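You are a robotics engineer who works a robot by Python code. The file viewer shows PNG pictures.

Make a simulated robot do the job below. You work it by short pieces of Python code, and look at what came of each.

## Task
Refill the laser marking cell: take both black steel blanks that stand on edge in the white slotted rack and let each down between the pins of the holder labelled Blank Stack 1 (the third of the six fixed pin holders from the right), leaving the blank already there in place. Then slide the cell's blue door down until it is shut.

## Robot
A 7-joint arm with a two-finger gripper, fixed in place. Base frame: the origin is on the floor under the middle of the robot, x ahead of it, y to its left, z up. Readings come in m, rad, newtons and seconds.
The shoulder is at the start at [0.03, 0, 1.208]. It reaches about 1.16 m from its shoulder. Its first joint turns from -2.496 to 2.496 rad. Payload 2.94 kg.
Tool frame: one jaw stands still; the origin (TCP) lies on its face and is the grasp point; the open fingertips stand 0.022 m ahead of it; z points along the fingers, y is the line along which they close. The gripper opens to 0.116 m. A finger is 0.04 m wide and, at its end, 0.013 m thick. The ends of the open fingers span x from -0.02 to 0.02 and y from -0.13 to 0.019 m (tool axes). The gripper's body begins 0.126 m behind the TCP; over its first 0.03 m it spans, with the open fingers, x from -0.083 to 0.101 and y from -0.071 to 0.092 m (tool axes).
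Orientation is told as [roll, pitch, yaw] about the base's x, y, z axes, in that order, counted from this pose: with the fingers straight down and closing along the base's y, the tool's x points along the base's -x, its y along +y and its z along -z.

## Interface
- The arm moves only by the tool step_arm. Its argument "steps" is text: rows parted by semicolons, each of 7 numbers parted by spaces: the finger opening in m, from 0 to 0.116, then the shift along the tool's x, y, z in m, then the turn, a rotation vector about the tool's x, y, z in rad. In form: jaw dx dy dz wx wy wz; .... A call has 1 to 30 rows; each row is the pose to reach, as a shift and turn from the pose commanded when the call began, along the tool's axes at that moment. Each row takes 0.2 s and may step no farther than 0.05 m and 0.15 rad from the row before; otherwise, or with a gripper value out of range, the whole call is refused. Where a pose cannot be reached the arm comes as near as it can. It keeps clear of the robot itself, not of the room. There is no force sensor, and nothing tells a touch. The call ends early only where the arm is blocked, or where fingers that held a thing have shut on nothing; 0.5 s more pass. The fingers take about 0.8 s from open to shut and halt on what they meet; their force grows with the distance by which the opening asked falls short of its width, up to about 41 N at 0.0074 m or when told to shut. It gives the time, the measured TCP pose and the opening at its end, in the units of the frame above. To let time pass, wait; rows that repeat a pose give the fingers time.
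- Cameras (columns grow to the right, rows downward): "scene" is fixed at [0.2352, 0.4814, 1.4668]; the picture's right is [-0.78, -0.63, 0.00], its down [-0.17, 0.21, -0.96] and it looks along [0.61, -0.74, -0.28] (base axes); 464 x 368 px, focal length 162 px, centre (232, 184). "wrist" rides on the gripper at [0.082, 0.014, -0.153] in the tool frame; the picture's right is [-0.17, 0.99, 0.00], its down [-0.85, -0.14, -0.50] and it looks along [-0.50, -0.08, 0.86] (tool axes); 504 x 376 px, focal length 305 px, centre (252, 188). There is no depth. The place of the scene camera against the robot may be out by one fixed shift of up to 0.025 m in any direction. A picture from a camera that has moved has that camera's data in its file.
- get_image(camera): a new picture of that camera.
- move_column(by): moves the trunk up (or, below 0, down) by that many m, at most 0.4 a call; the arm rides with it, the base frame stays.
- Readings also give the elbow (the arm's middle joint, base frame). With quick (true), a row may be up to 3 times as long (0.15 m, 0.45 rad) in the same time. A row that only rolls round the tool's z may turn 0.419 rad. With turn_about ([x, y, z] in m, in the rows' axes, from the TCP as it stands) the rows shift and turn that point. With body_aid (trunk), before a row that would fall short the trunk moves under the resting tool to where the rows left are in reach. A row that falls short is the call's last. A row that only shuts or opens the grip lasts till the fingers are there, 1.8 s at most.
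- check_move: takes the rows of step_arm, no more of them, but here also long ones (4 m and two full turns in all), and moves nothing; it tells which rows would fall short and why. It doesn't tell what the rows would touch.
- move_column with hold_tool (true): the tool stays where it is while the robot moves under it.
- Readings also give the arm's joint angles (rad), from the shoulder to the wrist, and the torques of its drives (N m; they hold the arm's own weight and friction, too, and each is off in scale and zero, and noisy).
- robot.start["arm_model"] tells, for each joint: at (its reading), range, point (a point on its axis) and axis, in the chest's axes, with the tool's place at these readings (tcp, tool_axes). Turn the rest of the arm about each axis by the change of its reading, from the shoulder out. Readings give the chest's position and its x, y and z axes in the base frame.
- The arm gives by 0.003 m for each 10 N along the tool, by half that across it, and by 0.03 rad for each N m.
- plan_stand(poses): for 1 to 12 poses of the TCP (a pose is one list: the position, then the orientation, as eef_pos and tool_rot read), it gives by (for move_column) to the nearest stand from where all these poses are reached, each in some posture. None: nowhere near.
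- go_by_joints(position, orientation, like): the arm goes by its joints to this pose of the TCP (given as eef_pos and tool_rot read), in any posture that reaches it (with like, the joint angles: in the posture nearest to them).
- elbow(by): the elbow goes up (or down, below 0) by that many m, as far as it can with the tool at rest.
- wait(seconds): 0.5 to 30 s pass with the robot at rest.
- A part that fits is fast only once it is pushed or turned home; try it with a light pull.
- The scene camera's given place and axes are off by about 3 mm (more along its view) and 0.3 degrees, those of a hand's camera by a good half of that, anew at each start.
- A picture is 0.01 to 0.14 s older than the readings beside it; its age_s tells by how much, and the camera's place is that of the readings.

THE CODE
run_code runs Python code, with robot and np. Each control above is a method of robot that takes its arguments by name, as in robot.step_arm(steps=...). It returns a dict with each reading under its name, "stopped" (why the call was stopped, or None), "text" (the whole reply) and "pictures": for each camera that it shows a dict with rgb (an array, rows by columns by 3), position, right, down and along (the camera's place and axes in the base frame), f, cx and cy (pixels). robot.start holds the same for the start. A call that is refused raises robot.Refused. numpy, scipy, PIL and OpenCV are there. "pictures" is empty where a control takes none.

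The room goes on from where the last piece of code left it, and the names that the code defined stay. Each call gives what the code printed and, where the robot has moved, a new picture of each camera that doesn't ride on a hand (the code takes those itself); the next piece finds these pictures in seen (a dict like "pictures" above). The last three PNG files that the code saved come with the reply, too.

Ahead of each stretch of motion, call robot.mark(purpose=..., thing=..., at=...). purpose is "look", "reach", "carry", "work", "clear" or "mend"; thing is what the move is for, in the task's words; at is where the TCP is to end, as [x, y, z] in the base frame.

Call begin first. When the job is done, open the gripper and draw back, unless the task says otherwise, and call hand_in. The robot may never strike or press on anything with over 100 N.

Request:
begin()

```text
The code runs in /workdir/runs/start0.
time: 0.0
eef_pos: [0.3668, -0.091, 1.4727]
tool_rot: [0.001, 0.001, 0.001]
gripper_width: 0.1162
joint angles: [0.112, -0.005, 0.086, 0.335, -0.175, 0.604, -0.15]
joint torques: [-0.04, -10.48, -1.8, -5.9, -0.01, -0.01, 0.04]
elbow: [0.1397, -0.0573, 1.7867]
trunk travel left (down, up): [-0.386, 0.104]
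chest position: [0.0009, 0.0006, 1.2924]
chest axes: [[1.0, 0.0, -0.0009], [0.0, 1.0, 0.0003], [0.0009, -0.0003, 1.0]]
at 0 s; pictures: scene
```

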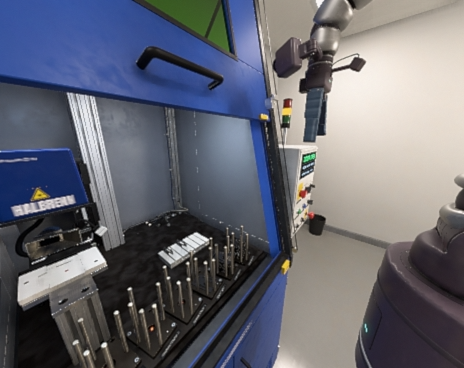

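```python
import json
from PIL import Image
for k,v in robot.start.items():
    if k!='pictures': print(k, v)
def save(p,name,scale=2,crop=None):
    im=Image.fromarray(p['rgb'])
    if crop: im=im.crop(crop)
    im=im.resize((int(im.width*scale),int(im.height*scale)),Image.BICUBIC); im.save(name)
s=robot.get_image(camera='scene'); w=robot.get_image(camera='wrist')
print(s['text'],w['text'])
S0=s['pictures']['scene'];W0=w['pictures']['wrist']
for p in (S0,W0): print({k:v for k,v in p.items() if k!='rgb'})
save(S0,'s.png',3);save(W0,'w.png',2)
```

```text
stopped None
text time: 0.0
eef_pos: [0.3668, -0.091, 1.4727]
tool_rot: [0.001, 0.001, 0.001]
gripper_width: 0.1162
joint angles: [0.112, -0.005, 0.086, 0.335, -0.175, 0.604, -0.15]
joint torques: [-0.04, -10.48, -1.8, -5.9, -0.01, -0.01, 0.04]
elbow: [0.1397, -0.0573, 1.7867]
trunk travel left (down, up): [-0.386, 0.104]
chest position: [0.0009, 0.0006, 1.2924]
chest axes: [[1.0, 0.0, -0.0009], [0.0, 1.0, 0.0003], [0.0009, -0.0003, 1.0]]
time 0.0
eef_pos [0.3668, -0.091, 1.4727]
tool_rot [0.001, 0.001, 0.001]
gripper_width 0.1162
joint angles [0.112, -0.005, 0.086, 0.335, -0.175, 0.604, -0.15]
joint torques [-0.04, -10.48, -1.8, -5.9, -0.01, -0.01, 0.04]
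elbow [0.1397, -0.0573, 1.7867]
trunk travel left (down, up) [-0.386, 0.104]
chest position [0.0009, 0.0006, 1.2924]
chest axes [[1.0, 0.0, -0.0009], [0.0, 1.0, 0.0003], [0.0009, -0.0003, 1.0]]
arm_model {'at': [0.11135, -0.00506, 0.08465, 0.3351, -0.17418, 0.60441, -0.1508], 'range': [[-2.46091, 2.46091], [-0.41888, 0.64577], [-0.62832, 0.62832], [-0.29671, 0.64577], [-2.86234, 2.86234], [-0.68068, 0.68068], [-3.00197, 3.00197]], 'point': [[0.0289, 0.0004, -0.084], [0.0276, 0.0006, 0.1374], [0.0248, -0.0049, 0.2735], [0.1387, -0.0553, 0.4948], [0.2042, -0.0653, 0.5112], [0.364, -0.0896, 0.4457], [0.3641, -0.0896, 0.3857]], 'axis': [[0.0009, -0.0003, -1.0], [0.3334, 2.9814, -0.0007], [1.9874, -0.2222, 0.032], [0.4274, 3.9197, 0.6734], [0.9595, -0.146, 0.2409], [0.4513, 2.9659, 0.0003], [0.0007, 0.0, -1.0]], 'slides': [False, False, False, False, False, False, False], 'tcp': [0.3642, -0.0896, 0.1827], 'tool_axes': [[-1.0, 0.0002, -0.0007], [0.0002, 1.0, 0.0], [0.0007, 0.0, -1.0]]}
taken taken
{'position': array([0.2352, 0.4814, 1.4668]), 'right': array([-0.775 , -0.6319,  0.    ]), 'down': array([-0.1741,  0.2135, -0.9613]), 'along': array([ 0.6075, -0.745 , -0.2755]), 'f': 161.8, 'cx': 232.0, 'cy': 184.0, 'age_s': 0.016}
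{'position': array([ 0.2841, -0.0773,  1.6257]), 'right': array([ 1.647e-01,  9.863e-01, -7.000e-04]), 'down': array([ 0.8538, -0.1423,  0.5008]), 'along': array([ 0.4939, -0.083 , -0.8656]), 'f': 304.8, 'cx': 252.0, 'cy': 188.0, 'age_s': 0.047}
at 0 s; pictures: s.png, w.png
```

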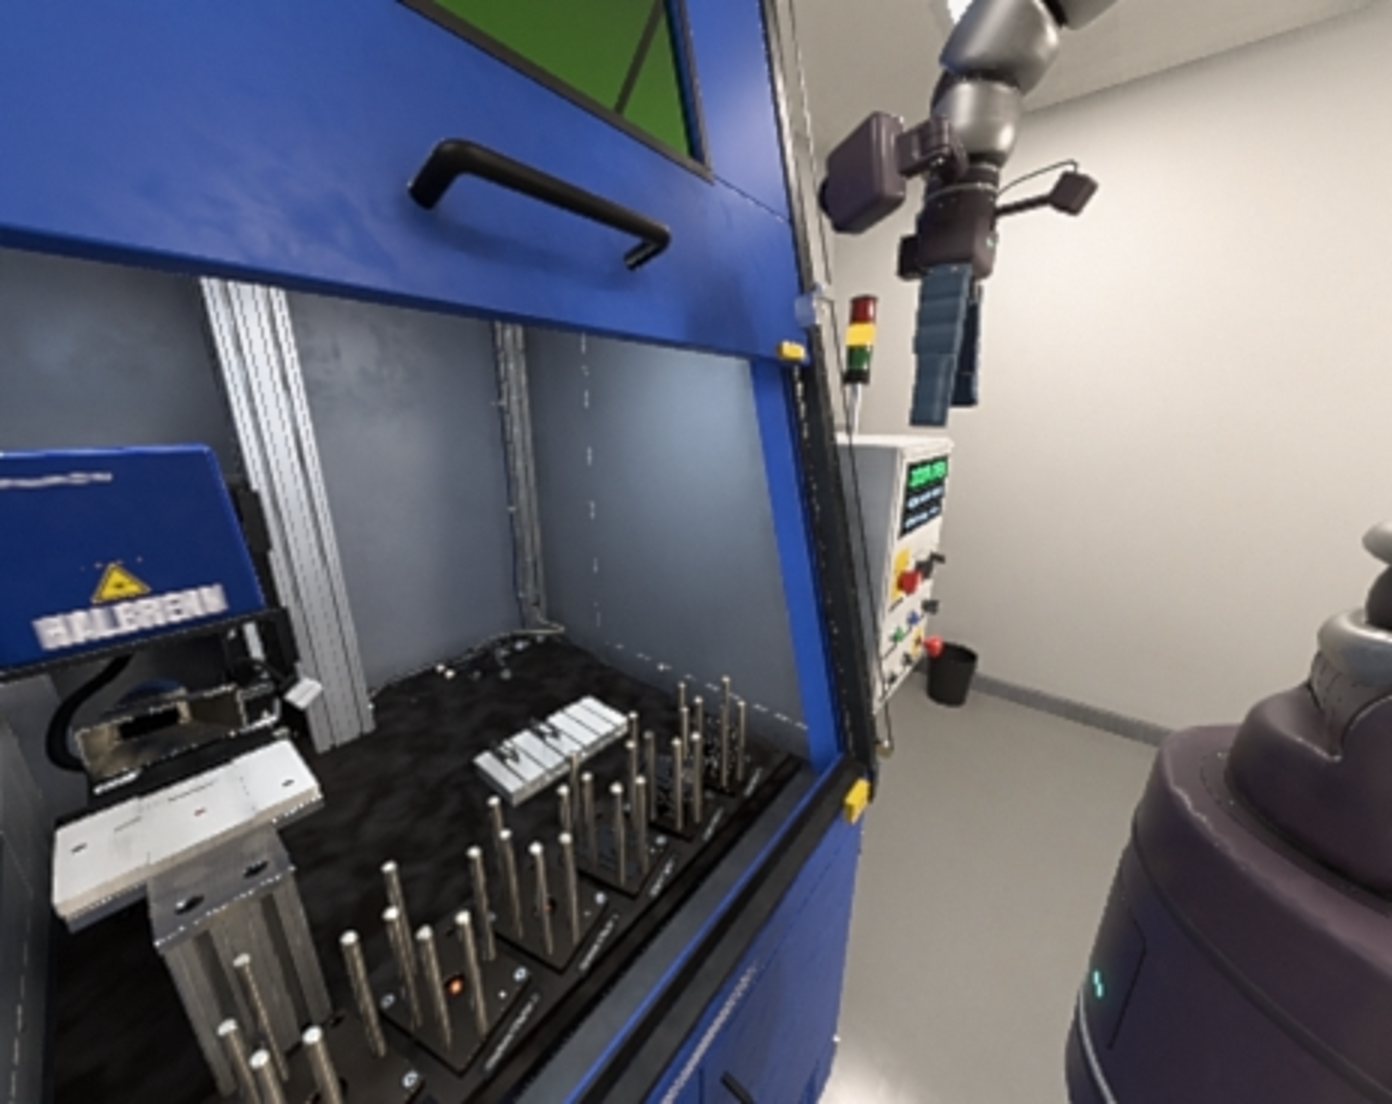

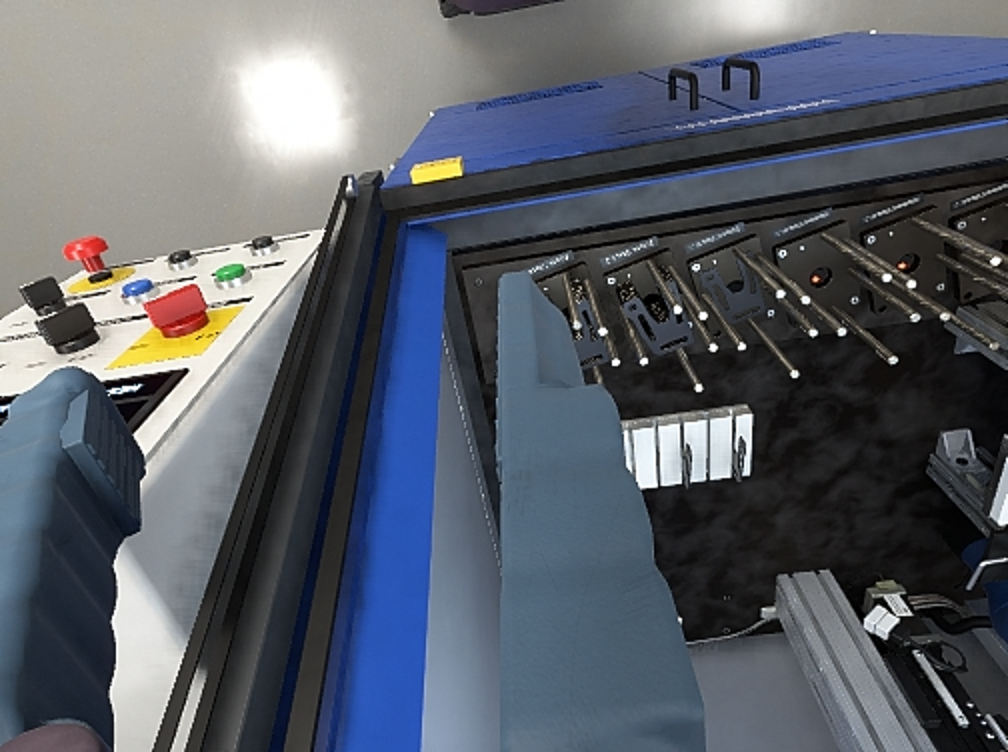

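```python
save(S0,'s.png',8,(140,205,280,325));save(W0,'w.png',6,(250,90,470,270))
save(S0,'s2.png',6,(250,0,400,160))
```

```text
at 0 s; pictures: s.png, w.png, s2.png
```

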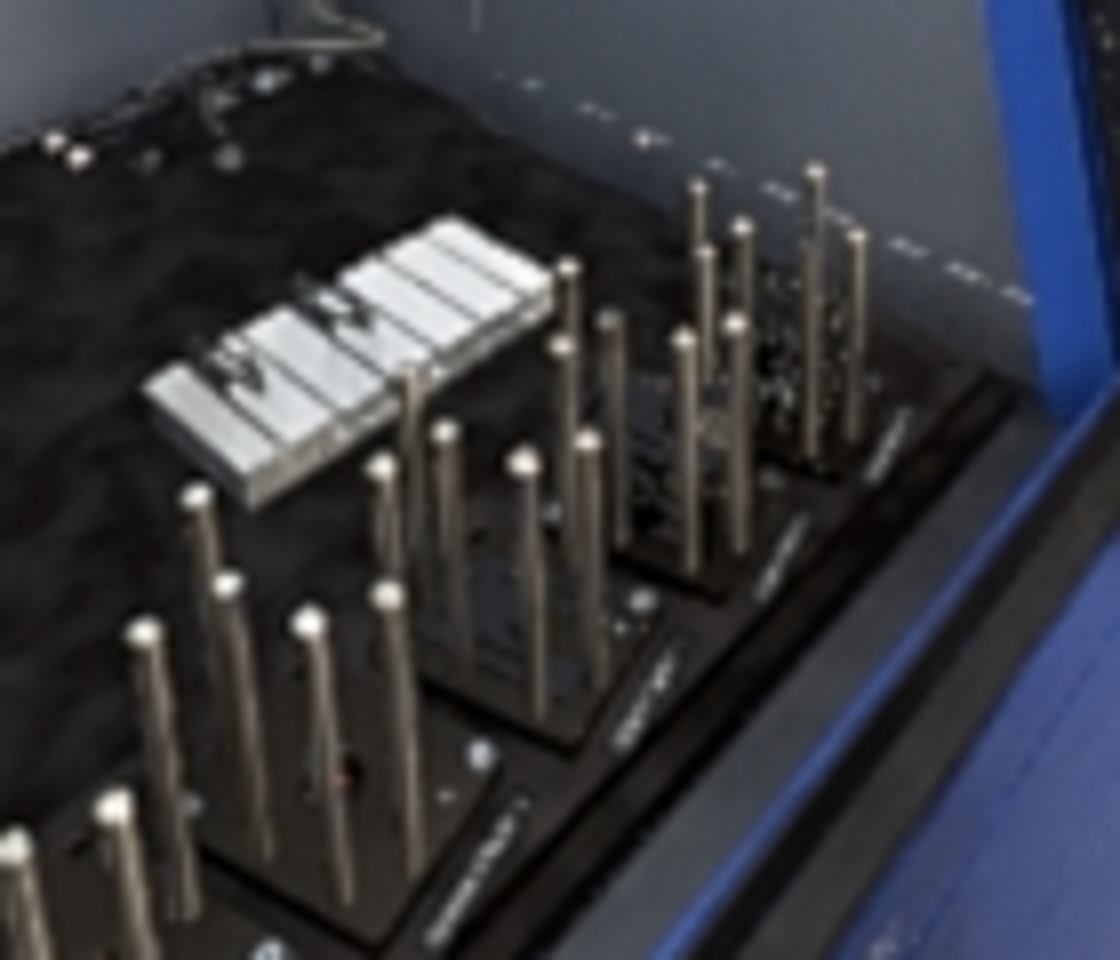

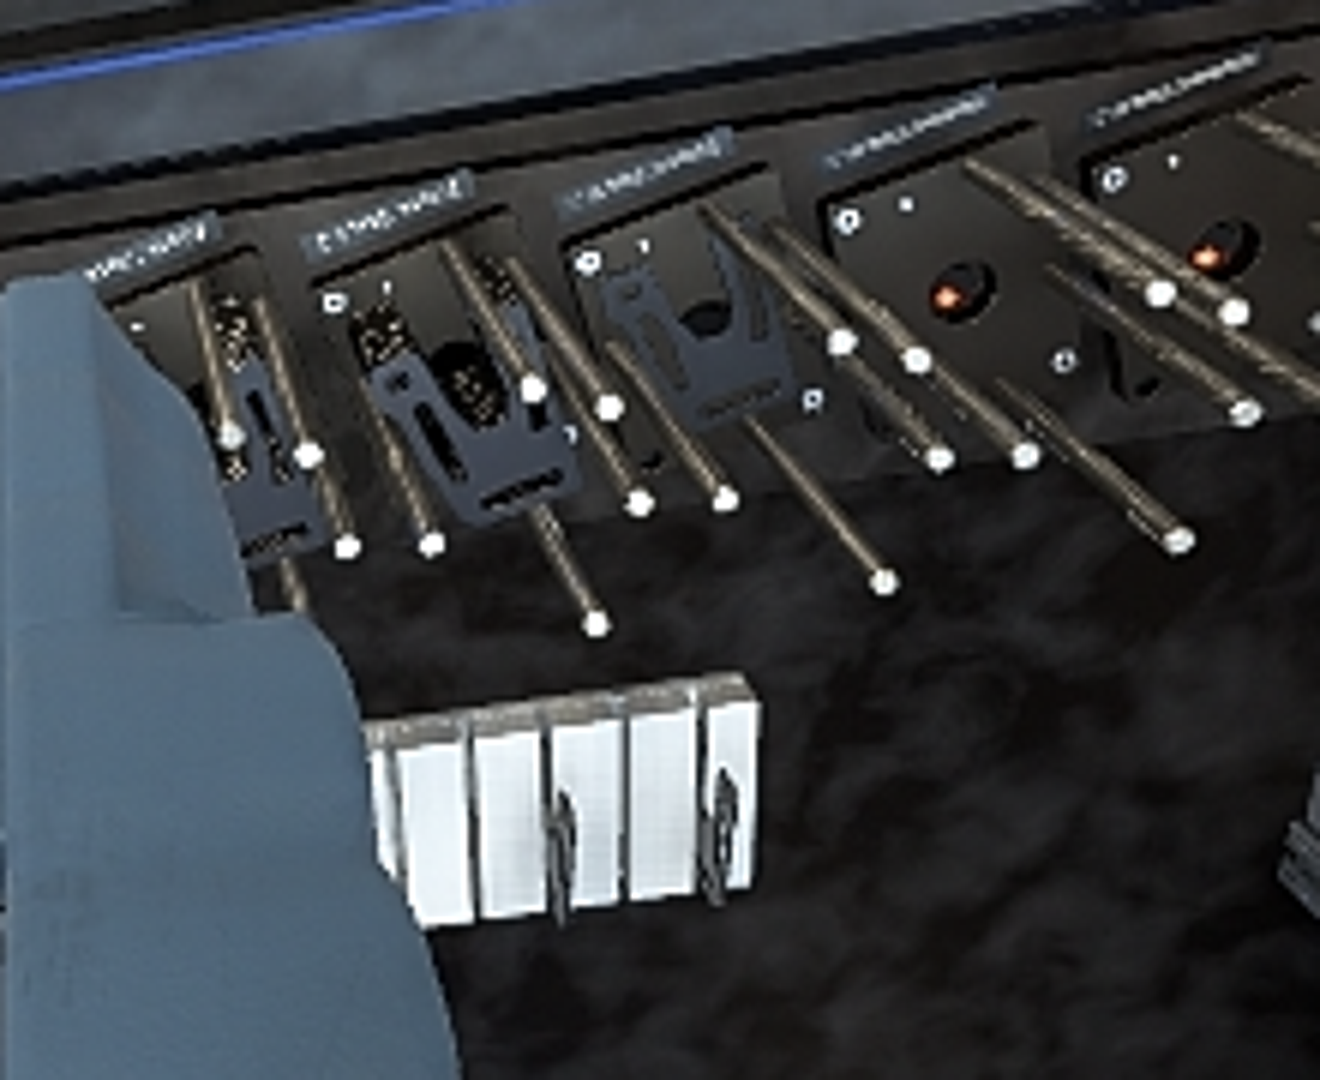

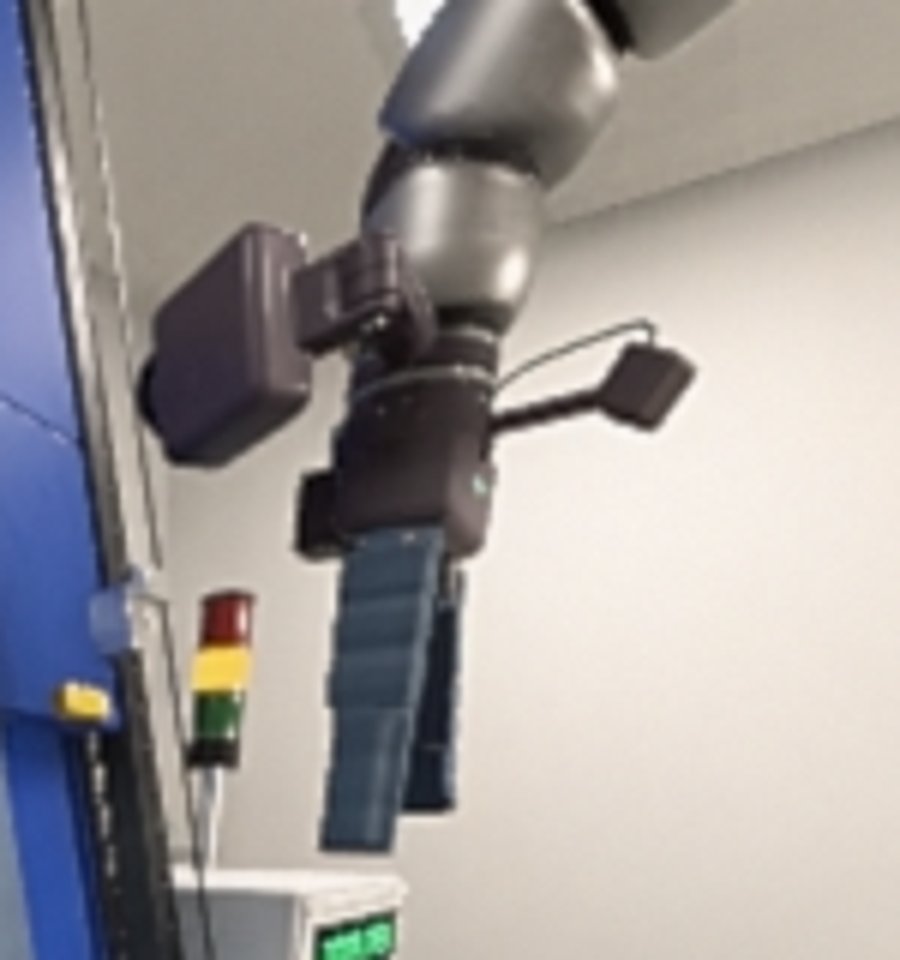

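```python
from scipy.optimize import least_squares
from scipy.spatial.transform import Rotation as Rot
np.set_printoptions(precision=4,suppress=True,linewidth=150)
def ray(p,uv):
    d=p['along']+p['right']*(uv[0]-p['cx'])/p['f']+p['down']*(uv[1]-p['cy'])/p['f']
    return d/np.linalg.norm(d)
def proj(p,X,sh=0):
    d=np.asarray(X)-(p['position']+sh); z=d@p['along']
    return np.stack([p['cx']+p['f']*(d@p['right'])/z,p['cy']+p['f']*(d@p['down'])/z],-1)
def tri(obs):
    A=np.zeros((3,3));b=np.zeros(3)
    for p,uv in obs:
        d=ray(p,uv);M=np.eye(3)-np.outer(d,d);A+=M;b+=M@p['position']
    X=np.linalg.solve(A,b)
    return X,[np.round(proj(p,X)-uv,2) for p,uv in obs]
def onz(p,uv,z):
    d=ray(p,uv);return p['position']+d*(z-p['position'][2])/d[2]
cw=lambda u,v:np.array([250+u/6,90+v/6]); cs=lambda u,v:np.array([140+u/8,205+v/8])
pairs={'3f':((842,340),(587,440)),'3fl':((917,359),(524,461)),'3l':((940,458),(445,431)),'3r':((725,498),(562,345)),'3b':((884,581),(413,368)),
'2f':((533,388),(736,323)),'2fl':((609,406),(684,339)),'2l':((639,502),(610,318)),'2r':((431,543),(706,252)),'2b':((596,623),(568,267)),
'4f':((1160,293),(387,594)),'4fl':((1234,312),(309,621)),'4l':((1245,411),(227,584)),'4r':((1025,455),(381,466)),'4b':((1179,540),(197,496))}
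for k,(a,b) in pairs.items(): print(k,*tri([(W0,cw(*a)),(S0,cs(*b))]))
print('rack',tri([(W0,cw(757,700)),(S0,cs(248,476))]),tri([(W0,cw(750,886)),(S0,cs(142,388))]))
# finger in scene
tcp=np.array(robot.start['eef_pos'])
for d in ([0.02,0.019,-0.022],[-0.02,0.019,-0.022],[0.02,0.013,-0.022],[-0.02,0.0,-0.022],[-0.02,-0.116,-0.022],[-0.02,-0.13,-0.022],[-0.082,0.014,0.153]):
    print(d,(proj(S0,tcp+d)-[250,0])*6)
```

```text
3f [0.5698 0.1606 1.0573] [array([1.88, 4.27]), array([2.12, 1.8 ])]
3fl [0.5811 0.1862 1.0575] [array([2.01, 4.33]), array([2.19, 1.92])]
3l [0.6199 0.1969 1.0584] [array([2.1 , 4.16]), array([2.07, 1.9 ])]
3r [0.6242 0.124  1.0567] [array([1.89, 4.02]), array([1.86, 1.63])]
3b [0.6654 0.1805 1.0586] [array([1.79, 3.41]), array([1.6 , 1.54])]
2f [0.5708 0.058  1.0564] [array([1.73, 4.19]), array([1.91, 1.49])]
2fl [0.5819 0.0836 1.0567] [array([1.82, 4.26]), array([1.97, 1.59])]
2l [0.6214 0.0943 1.056 ] [array([1.85, 4.06]), array([1.84, 1.57])]
2r [0.6243 0.0204 1.0549] [array([1.37, 3.19]), array([1.36, 1.12])]
2b [0.6683 0.0787 1.0564] [array([1.72, 3.62]), array([1.56, 1.4 ])]
4f [0.57   0.2635 1.0579] [array([2.16, 4.39]), array([2.43, 2.26])]
4fl [0.581  0.2888 1.0586] [array([2.38, 4.53]), array([2.57, 2.44])]
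4l [0.6191 0.299  1.0584] [array([2.48, 4.31]), array([2.42, 2.36])]
4r [0.6242 0.2265 1.058 ] [array([2.28, 4.32]), array([2.21, 2.08])]
4b [0.6671 0.2842 1.059 ] [array([2.52, 4.15]), array([2.21, 2.2 ])]
rack (array([0.8147, 0.1902, 0.9177]), [array([1.55, 2.93]), array([1.45, 1.44])]) (array([0.9291, 0.192 , 0.9169]), [array([1.74, 3.08]), array([1.44, 1.48])])
[0.02, 0.019, -0.022] [335.035  857.7442]
[-0.02, 0.019, -0.022] [419.3678 859.3472]
[0.02, 0.013, -0.022] [338.3477 857.466 ]
[-0.02, 0.0, -0.022] [427.7714 858.3946]
[-0.02, -0.116, -0.022] [470.2583 853.5789]
[-0.02, -0.13, -0.022] [474.5521 853.0923]
[-0.082, 0.014, 0.153] [650.5987 426.9729]
at 0 s; pictures: none, as the robot has not moved
```

```python
def shifted(p,sh):
    q=dict(p);q['position']=p['position']+sh;return q
def res(sh):
    S=shifted(S0,sh);r=[]
    for k,(a,b) in pairs.items():
        X,_=tri([(W0,cw(*a)),(S,cs(*b))]); r+=list(proj(W0,X)-cw(*a))+list(proj(S,X)-cs(*b))
    r+=list(2*(proj(S,tcp+[0,0.007,-0.022])-[250+356/6,852/6]))
    r+=list(sh/0.02)
    return np.array(r)
f=least_squares(res,np.zeros(3));print(f.x,np.abs(f.fun).max());SH=f.x;S=shifted(S0,SH)
P={}
for k,(a,b) in pairs.items():
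    P[k],e=tri([(W0,cw(*a)),(S,cs(*b))]);print(k,P[k],e)
print('rack',tri([(W0,cw(757,700)),(S,cs(248,476))]),tri([(W0,cw(750,886)),(S,cs(142,388))]))
print('rackbottom',tri([(W0,cw(742,675)),(S,cs(252,508))]))
print('pinbase 4f',tri([(W0,cw(968,160)),(S,cs(415,875))]))
print('screw3',tri([(W0,cw(588,261)),(S,cs(642,600))]))
print('screw4',tri([(W0,cw(848,220)),(S,cs(481,753))]))
print('yellow',tri([(W0,(437/2,169/2)),(S,(856/3,800/3))]))
print('blue corner',tri([(W0,(407/2,224/2)),(S,(840/3,755/3))]))
save(S0,'s.png',7,(120,30,290,135));save(S0,'s2.png',14,(150,225,215,275));save(W0,'w.png',14,(305,195,385,250))
```

```text
[-0.0059 -0.0382 -0.0056] 1.9113670681569355
3f [0.5479 0.146  1.0833] [array([0.16, 0.37]), array([0.18, 0.16])]
3fl [0.5585 0.17   1.0837] [array([0.2 , 0.42]), array([0.21, 0.19])]
3l [0.595  0.1797 1.0846] [array([0.15, 0.3 ]), array([0.15, 0.14])]
3r [0.5996 0.1112 1.0823] [array([0.11, 0.22]), array([0.1, 0.1])]
3b [0.638  0.1641 1.0846] [array([-0.2 , -0.38]), array([-0.18, -0.17])]
2f [0.5496 0.0493 1.0813] [array([0.18, 0.4 ]), array([0.18, 0.15])]
2fl [0.56   0.0734 1.0819] [array([0.2 , 0.46]), array([0.21, 0.18])]
2l [0.5971 0.0832 1.0813] [array([0.14, 0.29]), array([0.13, 0.12])]
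2r [0.6004 0.0134 1.0796] [array([-0.2 , -0.51]), array([-0.23, -0.18])]
2b [0.6415 0.0683 1.0817] [array([-0.04, -0.09]), array([-0.04, -0.03])]
4f [0.5475 0.2425 1.085 ] [array([0.19, 0.41]), array([0.23, 0.22])]
4fl [0.5578 0.2661 1.0857] [array([0.28, 0.55]), array([0.32, 0.3 ])]
4l [0.5937 0.2753 1.0853] [array([0.22, 0.4 ]), array([0.23, 0.23])]
4r [0.599  0.2074 1.0844] [array([0.23, 0.45]), array([0.23, 0.22])]
4b [0.6392 0.2612 1.0855] [array([0.19, 0.33]), array([0.18, 0.18])]
rack (array([0.7785, 0.1727, 0.9522]), [array([-0.02, -0.05]), array([-0.02, -0.02])]) (array([0.8865, 0.174 , 0.9511]), [array([0.11, 0.19]), array([0.1, 0.1])])
rackbottom (array([0.7782, 0.1729, 0.9322]), [array([-0.04, -0.08]), array([-0.04, -0.03])])
pinbase 4f (array([0.5458, 0.2419, 0.9538]), [array([0.3 , 0.77]), array([0.47, 0.44])])
screw3 (array([0.5621, 0.101 , 0.9554]), [array([0.33, 0.84]), array([0.45, 0.37])])
screw4 (array([0.5607, 0.1974, 0.958 ]), [array([0.33, 0.82]), array([0.48, 0.43])])
yellow (array([ 0.4187, -0.1773,  0.8977]), [array([0.65, 1.7 ]), array([0.86, 0.44])])
blue corner (array([ 0.4666, -0.2211,  0.9272]), [array([0.49, 1.17]), array([0.55, 0.29])])
at 0 s; pictures: s.png, s2.png, w.png
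```

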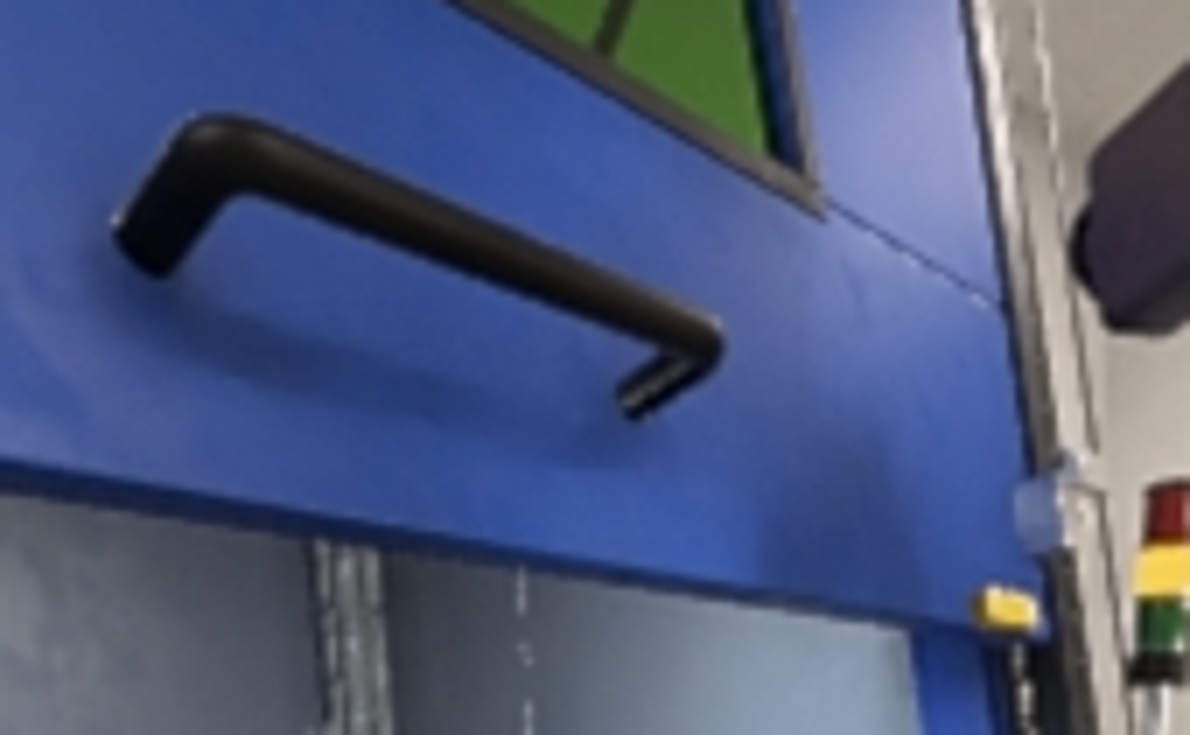

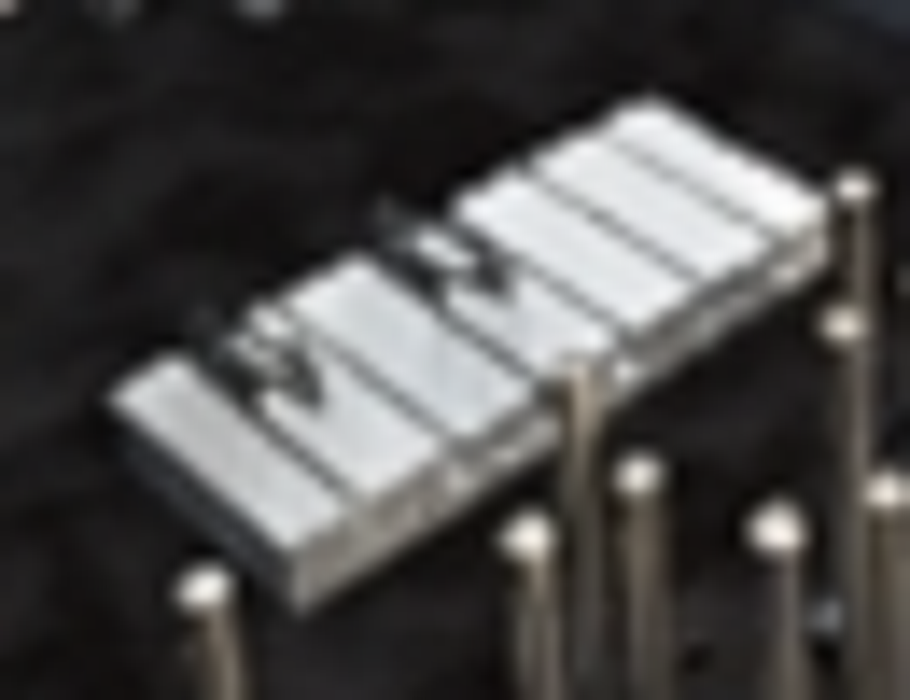

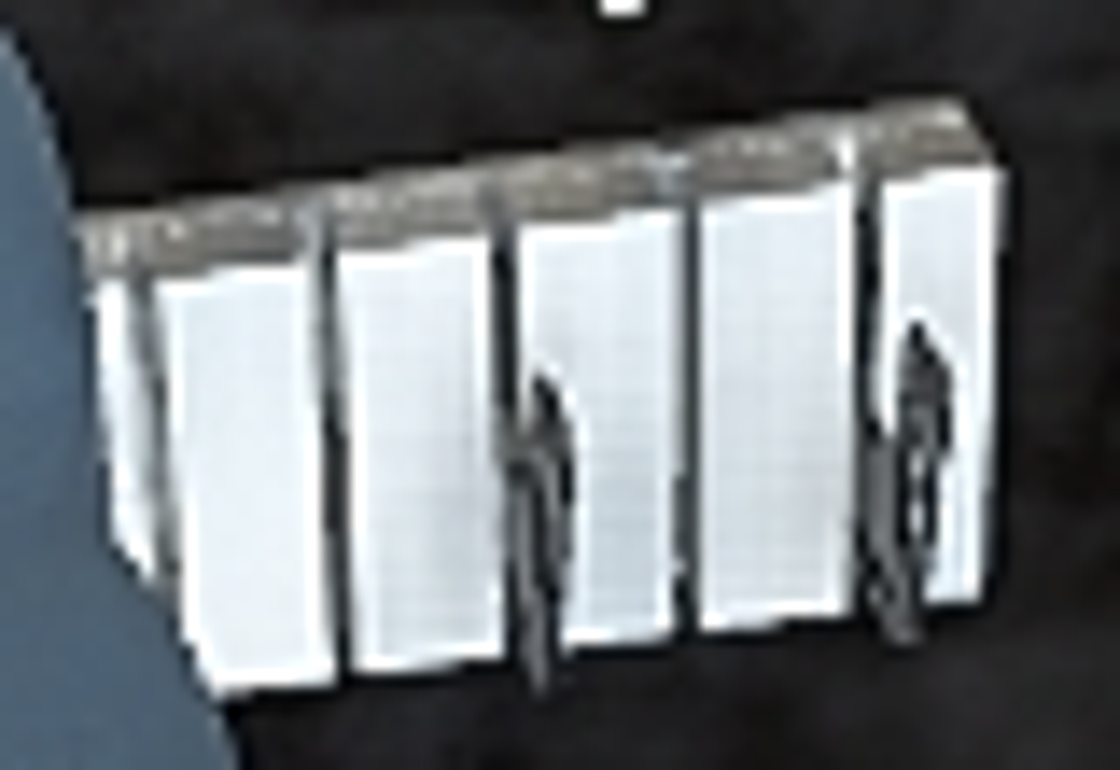

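```python
R0=np.diag([-1.,1,-1])
def rpy2R(r): return Rot.from_euler('xyz',r).as_matrix()@R0
def R2rpy(R): return Rot.from_matrix(R@R0.T).as_euler('xyz')
def Rpick(a):  # a = angle below horizontal, pointing +x
    return Rot.from_euler('y',-(90-a),degrees=True).as_matrix()@R0
print(Rpick(45))
for x in (0.83,0.86):
  for a in (30,40,45,50,55,60,70,80,90):
    r=robot.plan_stand(poses=[[x,0.15,0.98]+list(map(float,R2rpy(Rpick(a))))])
    print(x,a,r['text'])
print(r)
def onx(p,uv,x):
    d=ray(p,uv);return p['position']+d*(x-p['position'][0])/d[0]
for sh in (SH,np.array([-0.007,-0.02,-0.011])):
  S_=shifted(S0,sh)
  for x in (0.44,0.46):
    print([onx(S_,np.array(uv)/3,x) for uv in [(0,226),(400,290),(790,362),(424,195),(634,260)]])
```

```text
[[-0.7071  0.      0.7071]
 [ 0.      1.      0.    ]
 [-0.7071  0.     -0.7071]]
0.83 30 by: 0.0
0.83 40 by: 0.0
0.83 45 by: 0.0
0.83 50 by: 0.0
0.83 55 by: 0.0
0.83 60 by: 0.0
0.83 70 by: 0.0
0.83 80 by: None
0.83 90 by: None
0.86 30 by: 0.0
0.86 40 by: 0.0
0.86 45 by: 0.0
0.86 50 by: 0.0
0.86 55 by: 0.0
0.86 60 by: 0.0
0.86 70 by: None
0.86 80 by: None
0.86 90 by: None
{'stopped': None, 'text': 'by: None', 'by': None, 'pictures': {}}
[array([0.44  , 0.4452, 1.5037]), array([0.44  , 0.358 , 1.5048]), array([0.44  , 0.062 , 1.5016]), array([0.44  , 0.3445, 1.5389]), array([0.44  , 0.2373, 1.5398])]
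[array([0.46  , 0.4454, 1.5077]), array([0.46  , 0.3499, 1.509 ]), array([0.46  , 0.0258, 1.5054]), array([0.46  , 0.3351, 1.5463]), array([0.46  , 0.2178, 1.5473])]
[array([0.44  , 0.4634, 1.4985]), array([0.44  , 0.3757, 1.4997]), array([0.44  , 0.0782, 1.4964]), array([0.44  , 0.3622, 1.5339]), array([0.44  , 0.2544, 1.5349])]
[array([0.46  , 0.4636, 1.5025]), array([0.46  , 0.3676, 1.5038]), array([0.46  , 0.042 , 1.5002]), array([0.46  , 0.3528, 1.5413]), array([0.46  , 0.2349, 1.5423])]
at 0 s; pictures: scene
```

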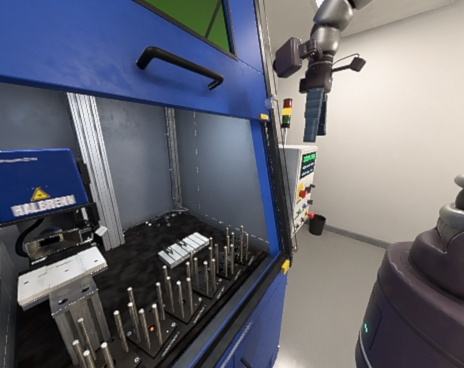

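```python
def line3(pa,la,pb,lb):
    n=np.cross(ray(pa,la[0]),ray(pa,la[1]))
    out=[]
    for uv in lb:
        d=ray(pb,uv);t=n@(pa['position']-pb['position'])/(n@d);out.append(pb['position']+t*d)
    return np.array(out)
for sh in (SH,np.array([-0.007,-0.02,-0.011])):
    S_=shifted(S0,sh)
    print(line3(W0,[(446/2,235/2),(427/2,752/2)],S_,[(812/3,765/3),(752/3,362/3)]))
    print(line3(W0,[(407/2,224/2),(303/2,752/2)],S_,[(840/3,755/3),(779/3,366/3)]))
def rowsto(r,poses):
    p0=np.array(r['eef_pos']);Rr=rpy2R(r['tool_rot']);out=[]
    for j,p,R in poses:
        out.append([j,*(Rr.T@(np.array(p)-p0)),*Rot.from_matrix(Rr.T@R).as_rotvec()])
    return '; '.join(' '.join('%.5f'%v for v in row) for row in out)
r=robot.check_move(steps=rowsto(robot.start,[(0.03,[0.45,0.0,1.33],Rpick(75)),(0.03,[0.6,0.12,1.2],Rpick(65)),(0.03,[0.8,0.15,1.1],Rpick(55)),(0.03,[0.85,0.15,0.98],Rpick(55))]))
print(r)
save(W0,'w.png',16,(330,108,410,172));save(W0,'w2.png',16,(295,118,365,185))
```

```text
[[ 0.5    -0.1847  0.9155]
 [ 0.6295 -0.1722  1.53  ]]
[[ 0.4709 -0.225   0.9243]
 [ 0.6281 -0.245   1.5295]]
[[ 0.5085 -0.1887  0.8908]
 [ 0.6425 -0.1757  1.527 ]]
[[ 0.4783 -0.2306  0.8997]
 [ 0.6412 -0.2513  1.5266]]
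{'stopped': None, 'text': 'every row is in reach', 'every row is in reach': '', 'pictures': {}}
at 0 s; pictures: scene, w.png, w2.png
```

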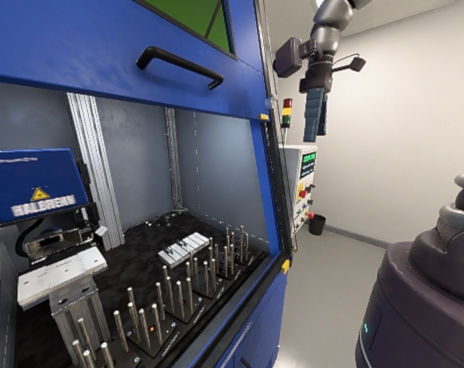

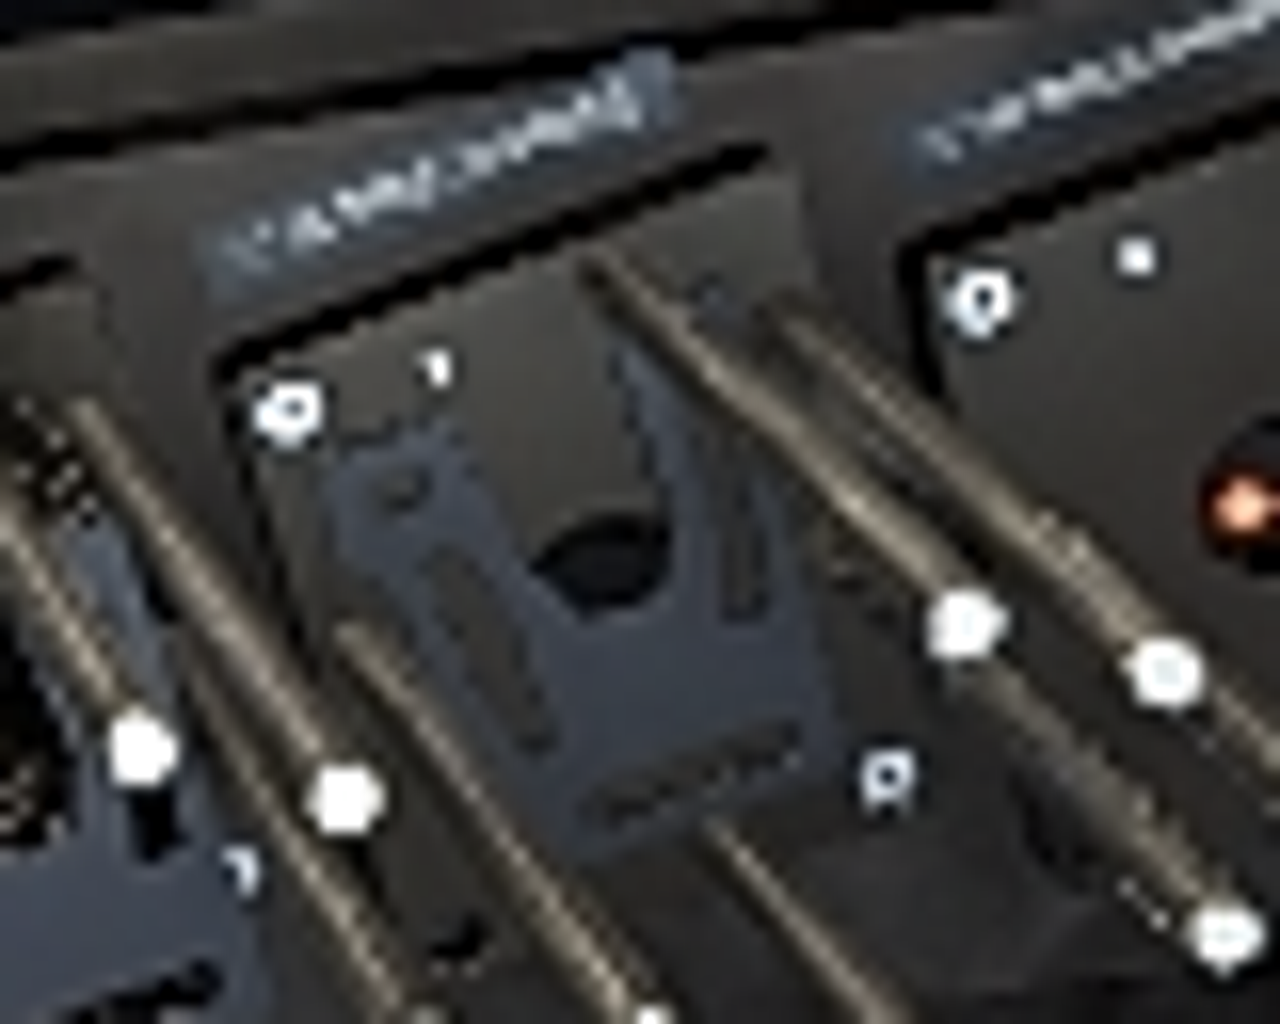

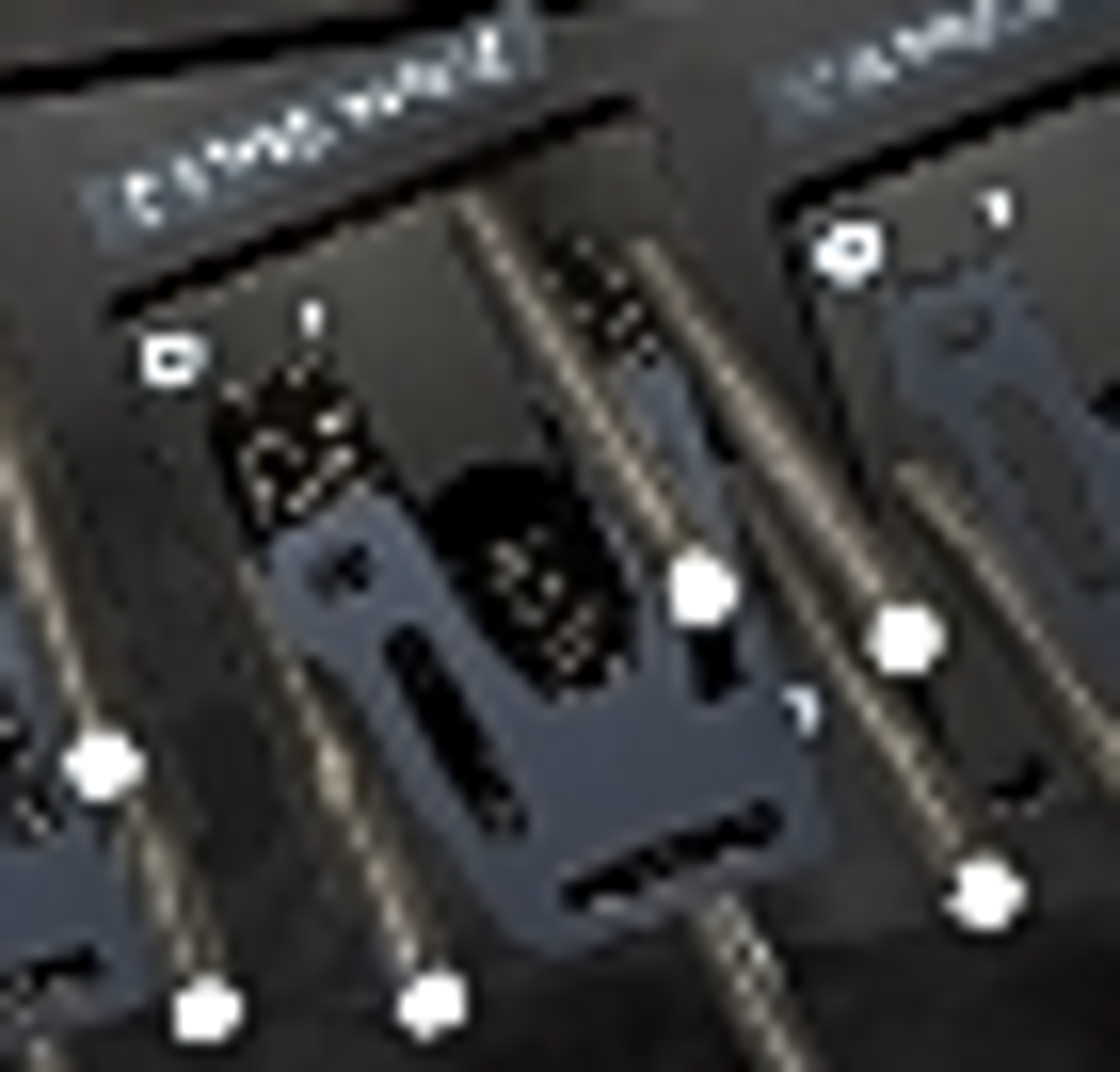

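```python
def ony(p,uv,y):
    d=ray(p,uv);return p['position']+d*(y-p['position'][1])/d[1]
S_=shifted(S0,np.array([-0.007,-0.026,-0.008]))
for nm,uv,ys in [('box left',(140,385),(0.0,0.03,0.06)),('box top',(260,225),(0.06,0.092,0.11)),('box bottom',(200,465),(0.03,0.06)),('box r',(310,390),(0.06,0.092)),
 ('nub',(297,550),(0,)),('body r',(490,540),(0,0.02)),('body l',(335,530),(0.02,0.04)),('cam r',(695,372),(0.014,)),('cam b',(652,430),(0.014,)),('cam t',(640,320),(0.014,)),('ball l',(365,250),(0,)),('ball r',(545,250),(0,)),
 ('fin top l',(345,540),(0.03,)),('fin top r',(440,530),(0.03,0)),('fin mid l',(328,705),(0.02,)),('fin mid r',(415,705),(0.02,0))]:
    print(nm,[R0.T@(ony(S_,(250+uv[0]/6,uv[1]/6),tcp[1]+y)-tcp) for y in ys])
# fixed finger from wrist picture: camera-side face assumed x_tool=+0.02
for uv in [(503,273),(527,272),(565,315),(584,385),(610,398),(622,440),(652,530),(655,570),(700,680),(706,750),(498,388),(500,750)]:
    print(uv,R0.T@(onx(W0,np.array(uv)/2,tcp[0]-0.02)-tcp))
save(W0,'w.png',4,(0,120,380,376))
```

```text
box left [array([-0.1378, -0.    , -0.2101]), array([-0.1226,  0.03  , -0.1978]), array([-0.1074,  0.06  , -0.1855])]
box top [array([-0.0561,  0.06  , -0.2318]), array([-0.0432,  0.092 , -0.2156]), array([-0.036 ,  0.11  , -0.2065])]
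box bottom [array([-0.0878,  0.03  , -0.156 ]), array([-0.0747,  0.06  , -0.1461])]
box r [array([-0.0279,  0.06  , -0.1649]), array([-0.0169,  0.092 , -0.1531])]
nub [array([-0.0468, -0.    , -0.1181])]
body r [array([ 0.0382, -0.    , -0.109 ]), array([ 0.0419,  0.02  , -0.1045])]
body l [array([-0.0234,  0.02  , -0.1191]), array([-0.0172,  0.04  , -0.114 ])]
cam r [array([ 0.1022,  0.014 , -0.1535])]
cam b [array([ 0.0919,  0.014 , -0.1364])]
cam t [array([ 0.0814,  0.014 , -0.176 ])]
ball l [array([-0.0301, -0.    , -0.2372])]
ball r [array([ 0.0423, -0.    , -0.2155])]
fin top l [array([-0.0154,  0.03  , -0.1117])]
fin top r [array([ 0.0238,  0.03  , -0.1093]), array([ 0.0171, -0.    , -0.1164])]
fin mid l [array([-0.0174,  0.02  , -0.0425])]
fin mid r [array([ 0.0212,  0.02  , -0.0398]), array([ 0.0168, -0.    , -0.0418])]
(503, 273) [0.02   0.0028 0.0175]
(527, 272) [0.02   0.0099 0.0152]
(565, 315) [ 0.02    0.0181 -0.0179]
(584, 385) [ 0.02    0.019  -0.0511]
(610, 398) [ 0.02    0.0231 -0.057 ]
(622, 440) [ 0.02    0.0232 -0.0702]
(652, 530) [ 0.02    0.0238 -0.0912]
(655, 570) [ 0.02    0.0227 -0.0981]
(700, 680) [ 0.02    0.0242 -0.1133]
(706, 750) [ 0.02    0.0229 -0.1203]
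(498, 388) [ 0.02    0.0019 -0.0476]
(500, 750) [ 0.02    0.0028 -0.1186]
at 0 s; pictures: w.png
```

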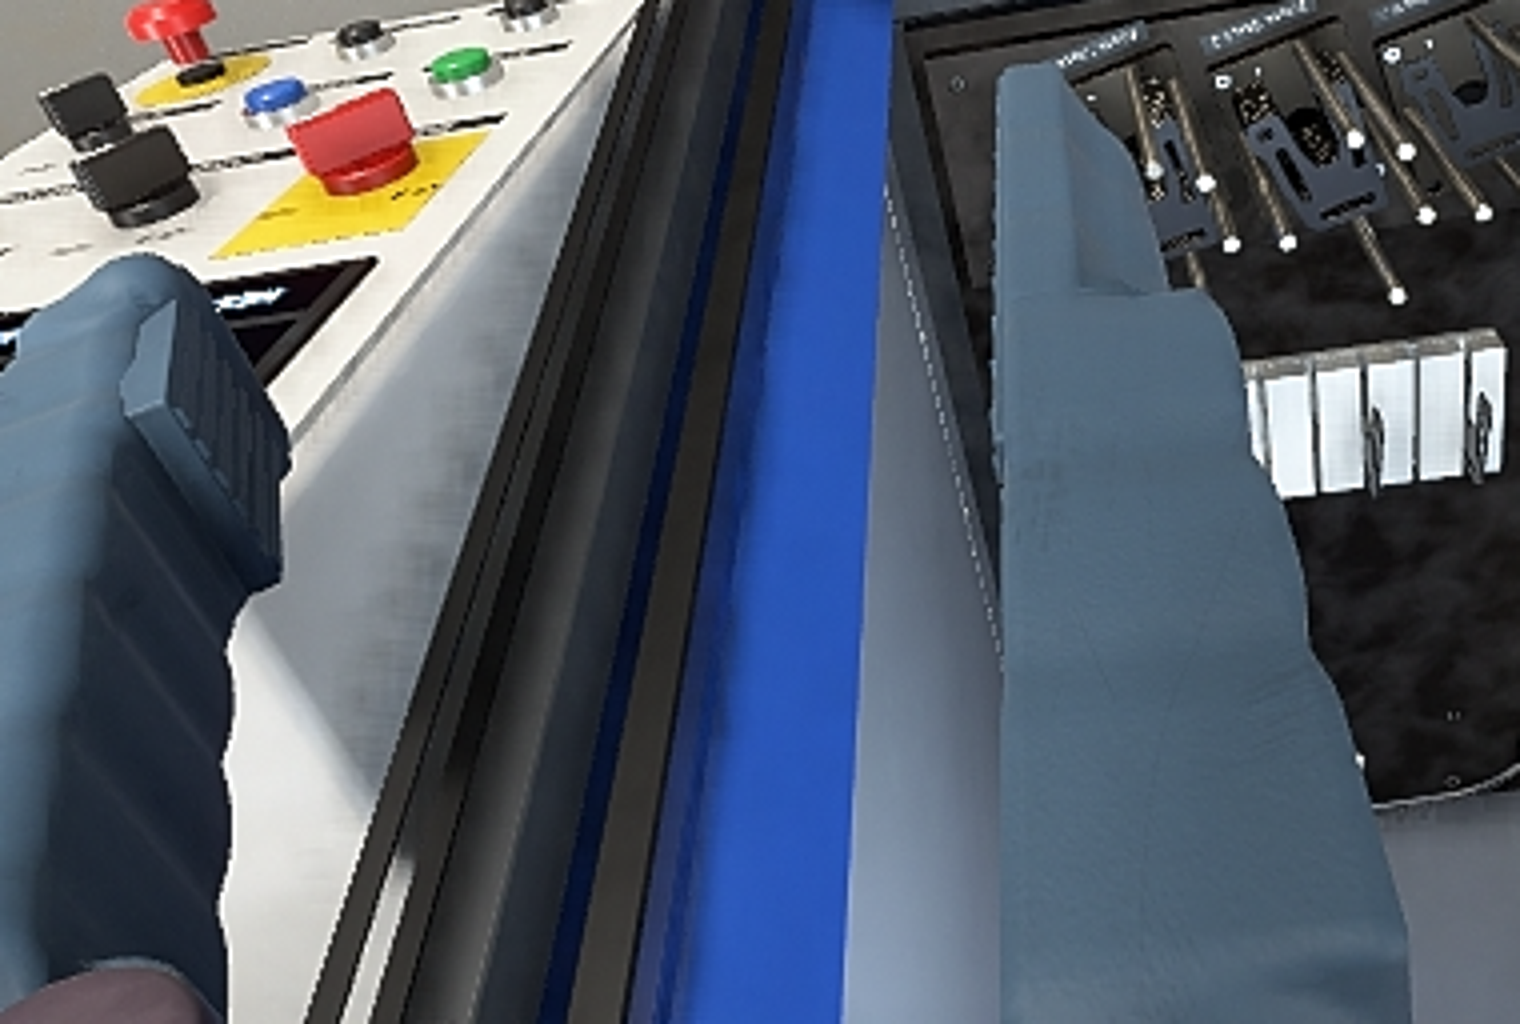

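```python
from scipy.interpolate import CubicSpline, PchipInterpolator
import cv2
CMD={'p':np.array(robot.start['eef_pos']),'R':rpy2R(robot.start['tool_rot']),'j':0.116}
Rs=rpy2R(robot.start['tool_rot'])
CAMt={k:Rs.T@W0[k] for k in ('right','down','along')};CAMt['position']=Rs.T@(W0['position']-tcp);print(CAMt)
def camat(p,R):
    q={k:R@CAMt[k] for k in CAMt};q['position']=q['position']+p;q.update(f=304.8,cx=252.,cy=188.);return q
def path(wps,v=0.03,w=0.10,start=None,ease=True):
    st=start or CMD
    J=[st['j']]+[a[0] for a in wps];Pp=[st['p']]+[np.array(a[1],float) for a in wps];RR=[st['R']]+[a[2] for a in wps]
    rv=[Rot.from_matrix(RR[0].T@R).as_rotvec() for R in RR]
    d=[max(np.linalg.norm(Pp[i+1]-Pp[i])/v,Rot.from_matrix(RR[i].T@RR[i+1]).magnitude()/w,0.3) for i in range(len(wps))]
    s=np.r_[0,np.cumsum(d)];Y=np.c_[J,Pp,rv]
    F=PchipInterpolator(s,Y)
    n=int(np.ceil(s[-1]))+(2 if ease else 0)
    wt=np.ones(n)
    if ease and n>=4: wt[[0,-1]]=0.35;wt[[1,-2]]=0.75
    t=np.cumsum(wt)/wt.sum()*s[-1]
    return [(float(np.clip(y[0],0,0.116)),y[1:4],RR[0]@Rot.from_rotvec(y[4:]).as_matrix()) for y in F(t)]
def rows(poses):
    return '; '.join(' '.join('%.5f'%v for v in [j,*(CMD['R'].T@(p-CMD['p'])),*Rot.from_matrix(CMD['R'].T@R).as_rotvec()]) for j,p,R in poses)
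LOG=[]
def run(poses):
    global LAST
    for i in range(0,len(poses),30):
        ch=poses[i:i+30]
        r=robot.step_arm(steps=rows(ch));LAST=r;LOG.append(r)
        if r['stopped']:
            print('STOPPED',r['text']);CMD.update(p=np.array(r['eef_pos']),R=rpy2R(r['tool_rot']));return r
        CMD.update(j=ch[-1][0],p=np.array(ch[-1][1]),R=ch[-1][2])
    print('t',r['time'],'pos',r['eef_pos'],'err',np.array(r['eef_pos'])-CMD['p'],'roterr',Rot.from_matrix(rpy2R(r['tool_rot'])@CMD['R'].T).as_rotvec(),'w',r['gripper_width'],'\n q',r['joint angles'],'tau',r['joint torques'],'elbow',r['elbow'],'chest',r['chest position'])
    return r
V={'W0':W0}
def snap(name,scale=2):
    p=robot.get_image(camera='wrist')['pictures']['wrist'];p['tcp']=np.array(LAST['eef_pos']);p['R']=rpy2R(LAST['tool_rot']);p['cmd']=dict(CMD);V[name]=p;save(p,name+'.png',scale);return p
for p,a in [((0.49,0.0,1.21),82),((0.56,0.03,1.18),77),((0.62,0.04,1.17),72),((0.72,0.05,1.15),66),((0.78,0.065,1.09),62)]:
    c=camat(np.array(p),Rpick(a));print(p,a,c['position'])
    print('  ',[np.round(proj(c,P[k])) for k in ('3f','3fl','3l','3r','3b')],np.round(proj(c,[0.6,0.146,0.95])),np.round(proj(c,[0.84,0.145,0.97])),np.round(proj(c,[0.84,0.065,0.97])))
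pp=path([(0.10,(0.42,-0.05,1.28),Rpick(86)),(0.09,(0.49,0,1.205),Rpick(82)),(0.08,(0.56,0.03,1.18),Rpick(77))])
print(len(pp),robot.check_move(steps=rows(pp))['text'])
for j,p,R in pp: print(p,p+R@[-0.13,0.03,-0.25])
```

```text
{'right': array([-0.1657,  0.9861,  0.0015]), 'down': array([-0.8532, -0.1427, -0.5018]), 'along': array([-0.4947, -0.0844,  0.865 ]), 'position': array([ 0.0828,  0.0139, -0.1529])}
(0.49, 0.0, 1.21) 82 [0.3867 0.0139 1.3499]
   [array([407., 129.]), array([430., 134.]), array([434., 164.]), array([367., 176.]), array([412., 197.])] [362. 118.] [358. 241.] [314. 247.]
(0.56, 0.03, 1.18) 77 [0.4449 0.0439 1.3103]
   [array([399.,  60.]), array([429.,  69.]), array([431., 110.]), array([347., 126.]), array([403., 154.])] [348.  62.] [343. 211.] [295. 217.]
(0.62, 0.04, 1.17) 72 [0.494  0.0539 1.2898]
   [array([411., -46.]), array([450., -32.]), array([448.,  31.]), array([342.,  55.]), array([409.,  93.])] [345. -12.] [337. 173.] [284. 181.]
(0.72, 0.05, 1.15) 66 [0.5821 0.0639 1.256 ]
   [array([ 544., -584.]), array([ 623., -506.]), array([ 567., -254.]), array([ 355., -183.]), array([465., -79.])] [ 355. -215.] [335. 111.] [269. 121.]
(0.78, 0.065, 1.09) 62 [0.6351 0.0789 1.1861]
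   [array([-315., 1949.]), array([-958., 2568.]), array([ 2486., -2959.]), array([  504., -1308.]), array([ 726., -408.])] [ 397. -578.] [337.  95.] [252. 110.]
16 every row is in reach
[ 0.3673 -0.0904  1.4617] [ 0.4971 -0.0605  1.7118]
[ 0.3693 -0.0885  1.4387] [ 0.4979 -0.0586  1.6895]
[ 0.374  -0.0847  1.4094] [ 0.5007 -0.0548  1.6611]
[ 0.3804 -0.0797  1.3814] [ 0.5049 -0.0497  1.6342]
[ 0.3884 -0.0736  1.3549] [ 0.5103 -0.0436  1.609 ]
[ 0.3976 -0.0667  1.3298] [ 0.5167 -0.0368  1.5852]
[ 0.4076 -0.0593  1.3061] [ 0.5237 -0.0293  1.5629]
[ 0.4181 -0.0514  1.2838] [ 0.531  -0.0214  1.542 ]
[ 0.4303 -0.042   1.2623] [ 0.5397 -0.012   1.522 ]
[ 0.4463 -0.0295  1.2416] [0.5517 0.0005 1.503 ]
[ 0.465  -0.0158  1.2231] [0.5657 0.0142 1.4862]
[ 0.485  -0.0028  1.208 ] [0.5804 0.0272 1.4731]
[0.5064 0.0084 1.1966] [0.5953 0.0384 1.464 ]
[0.5307 0.019  1.1872] [0.6115 0.049  1.4572]
[0.5505 0.0266 1.1819] [0.6243 0.0566 1.4538]
[0.56 0.03 1.18] [0.6304 0.06   1.4528]
at 0 s; pictures: scene
```

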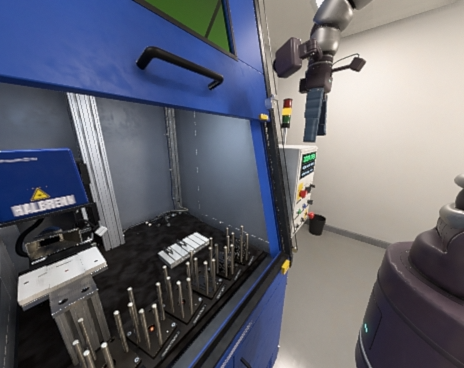

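```python
robot.mark(purpose='reach',thing='black steel blank in the white slotted rack',at=[0.83,0.145,0.99])
pp=path([(0.07,(0.42,-0.05,1.28),Rpick(86)),(0.04,(0.53,0.015,1.185),Rpick(79))])
run(pp);snap('W1');save(robot.get_image(camera='scene')['pictures']['scene'],'s.png',3)
```

```text
t 4.5 pos [0.5296, 0.0162, 1.1841] err [-0.0004  0.0012 -0.0009] roterr [-0.001  -0.      0.0018] w 0.0395 
 q [-0.04, 0.131, 0.005, 0.487, -0.028, 0.202, 0.054] tau [-0.48, -16.23, -0.15, -4.14, -0.06, -0.4, 0.07] elbow [0.3193, 0.0079, 1.6556] chest [0.002, 0.0008, 1.2918]
at 5 s; pictures: scene, W1.png, s.png
```

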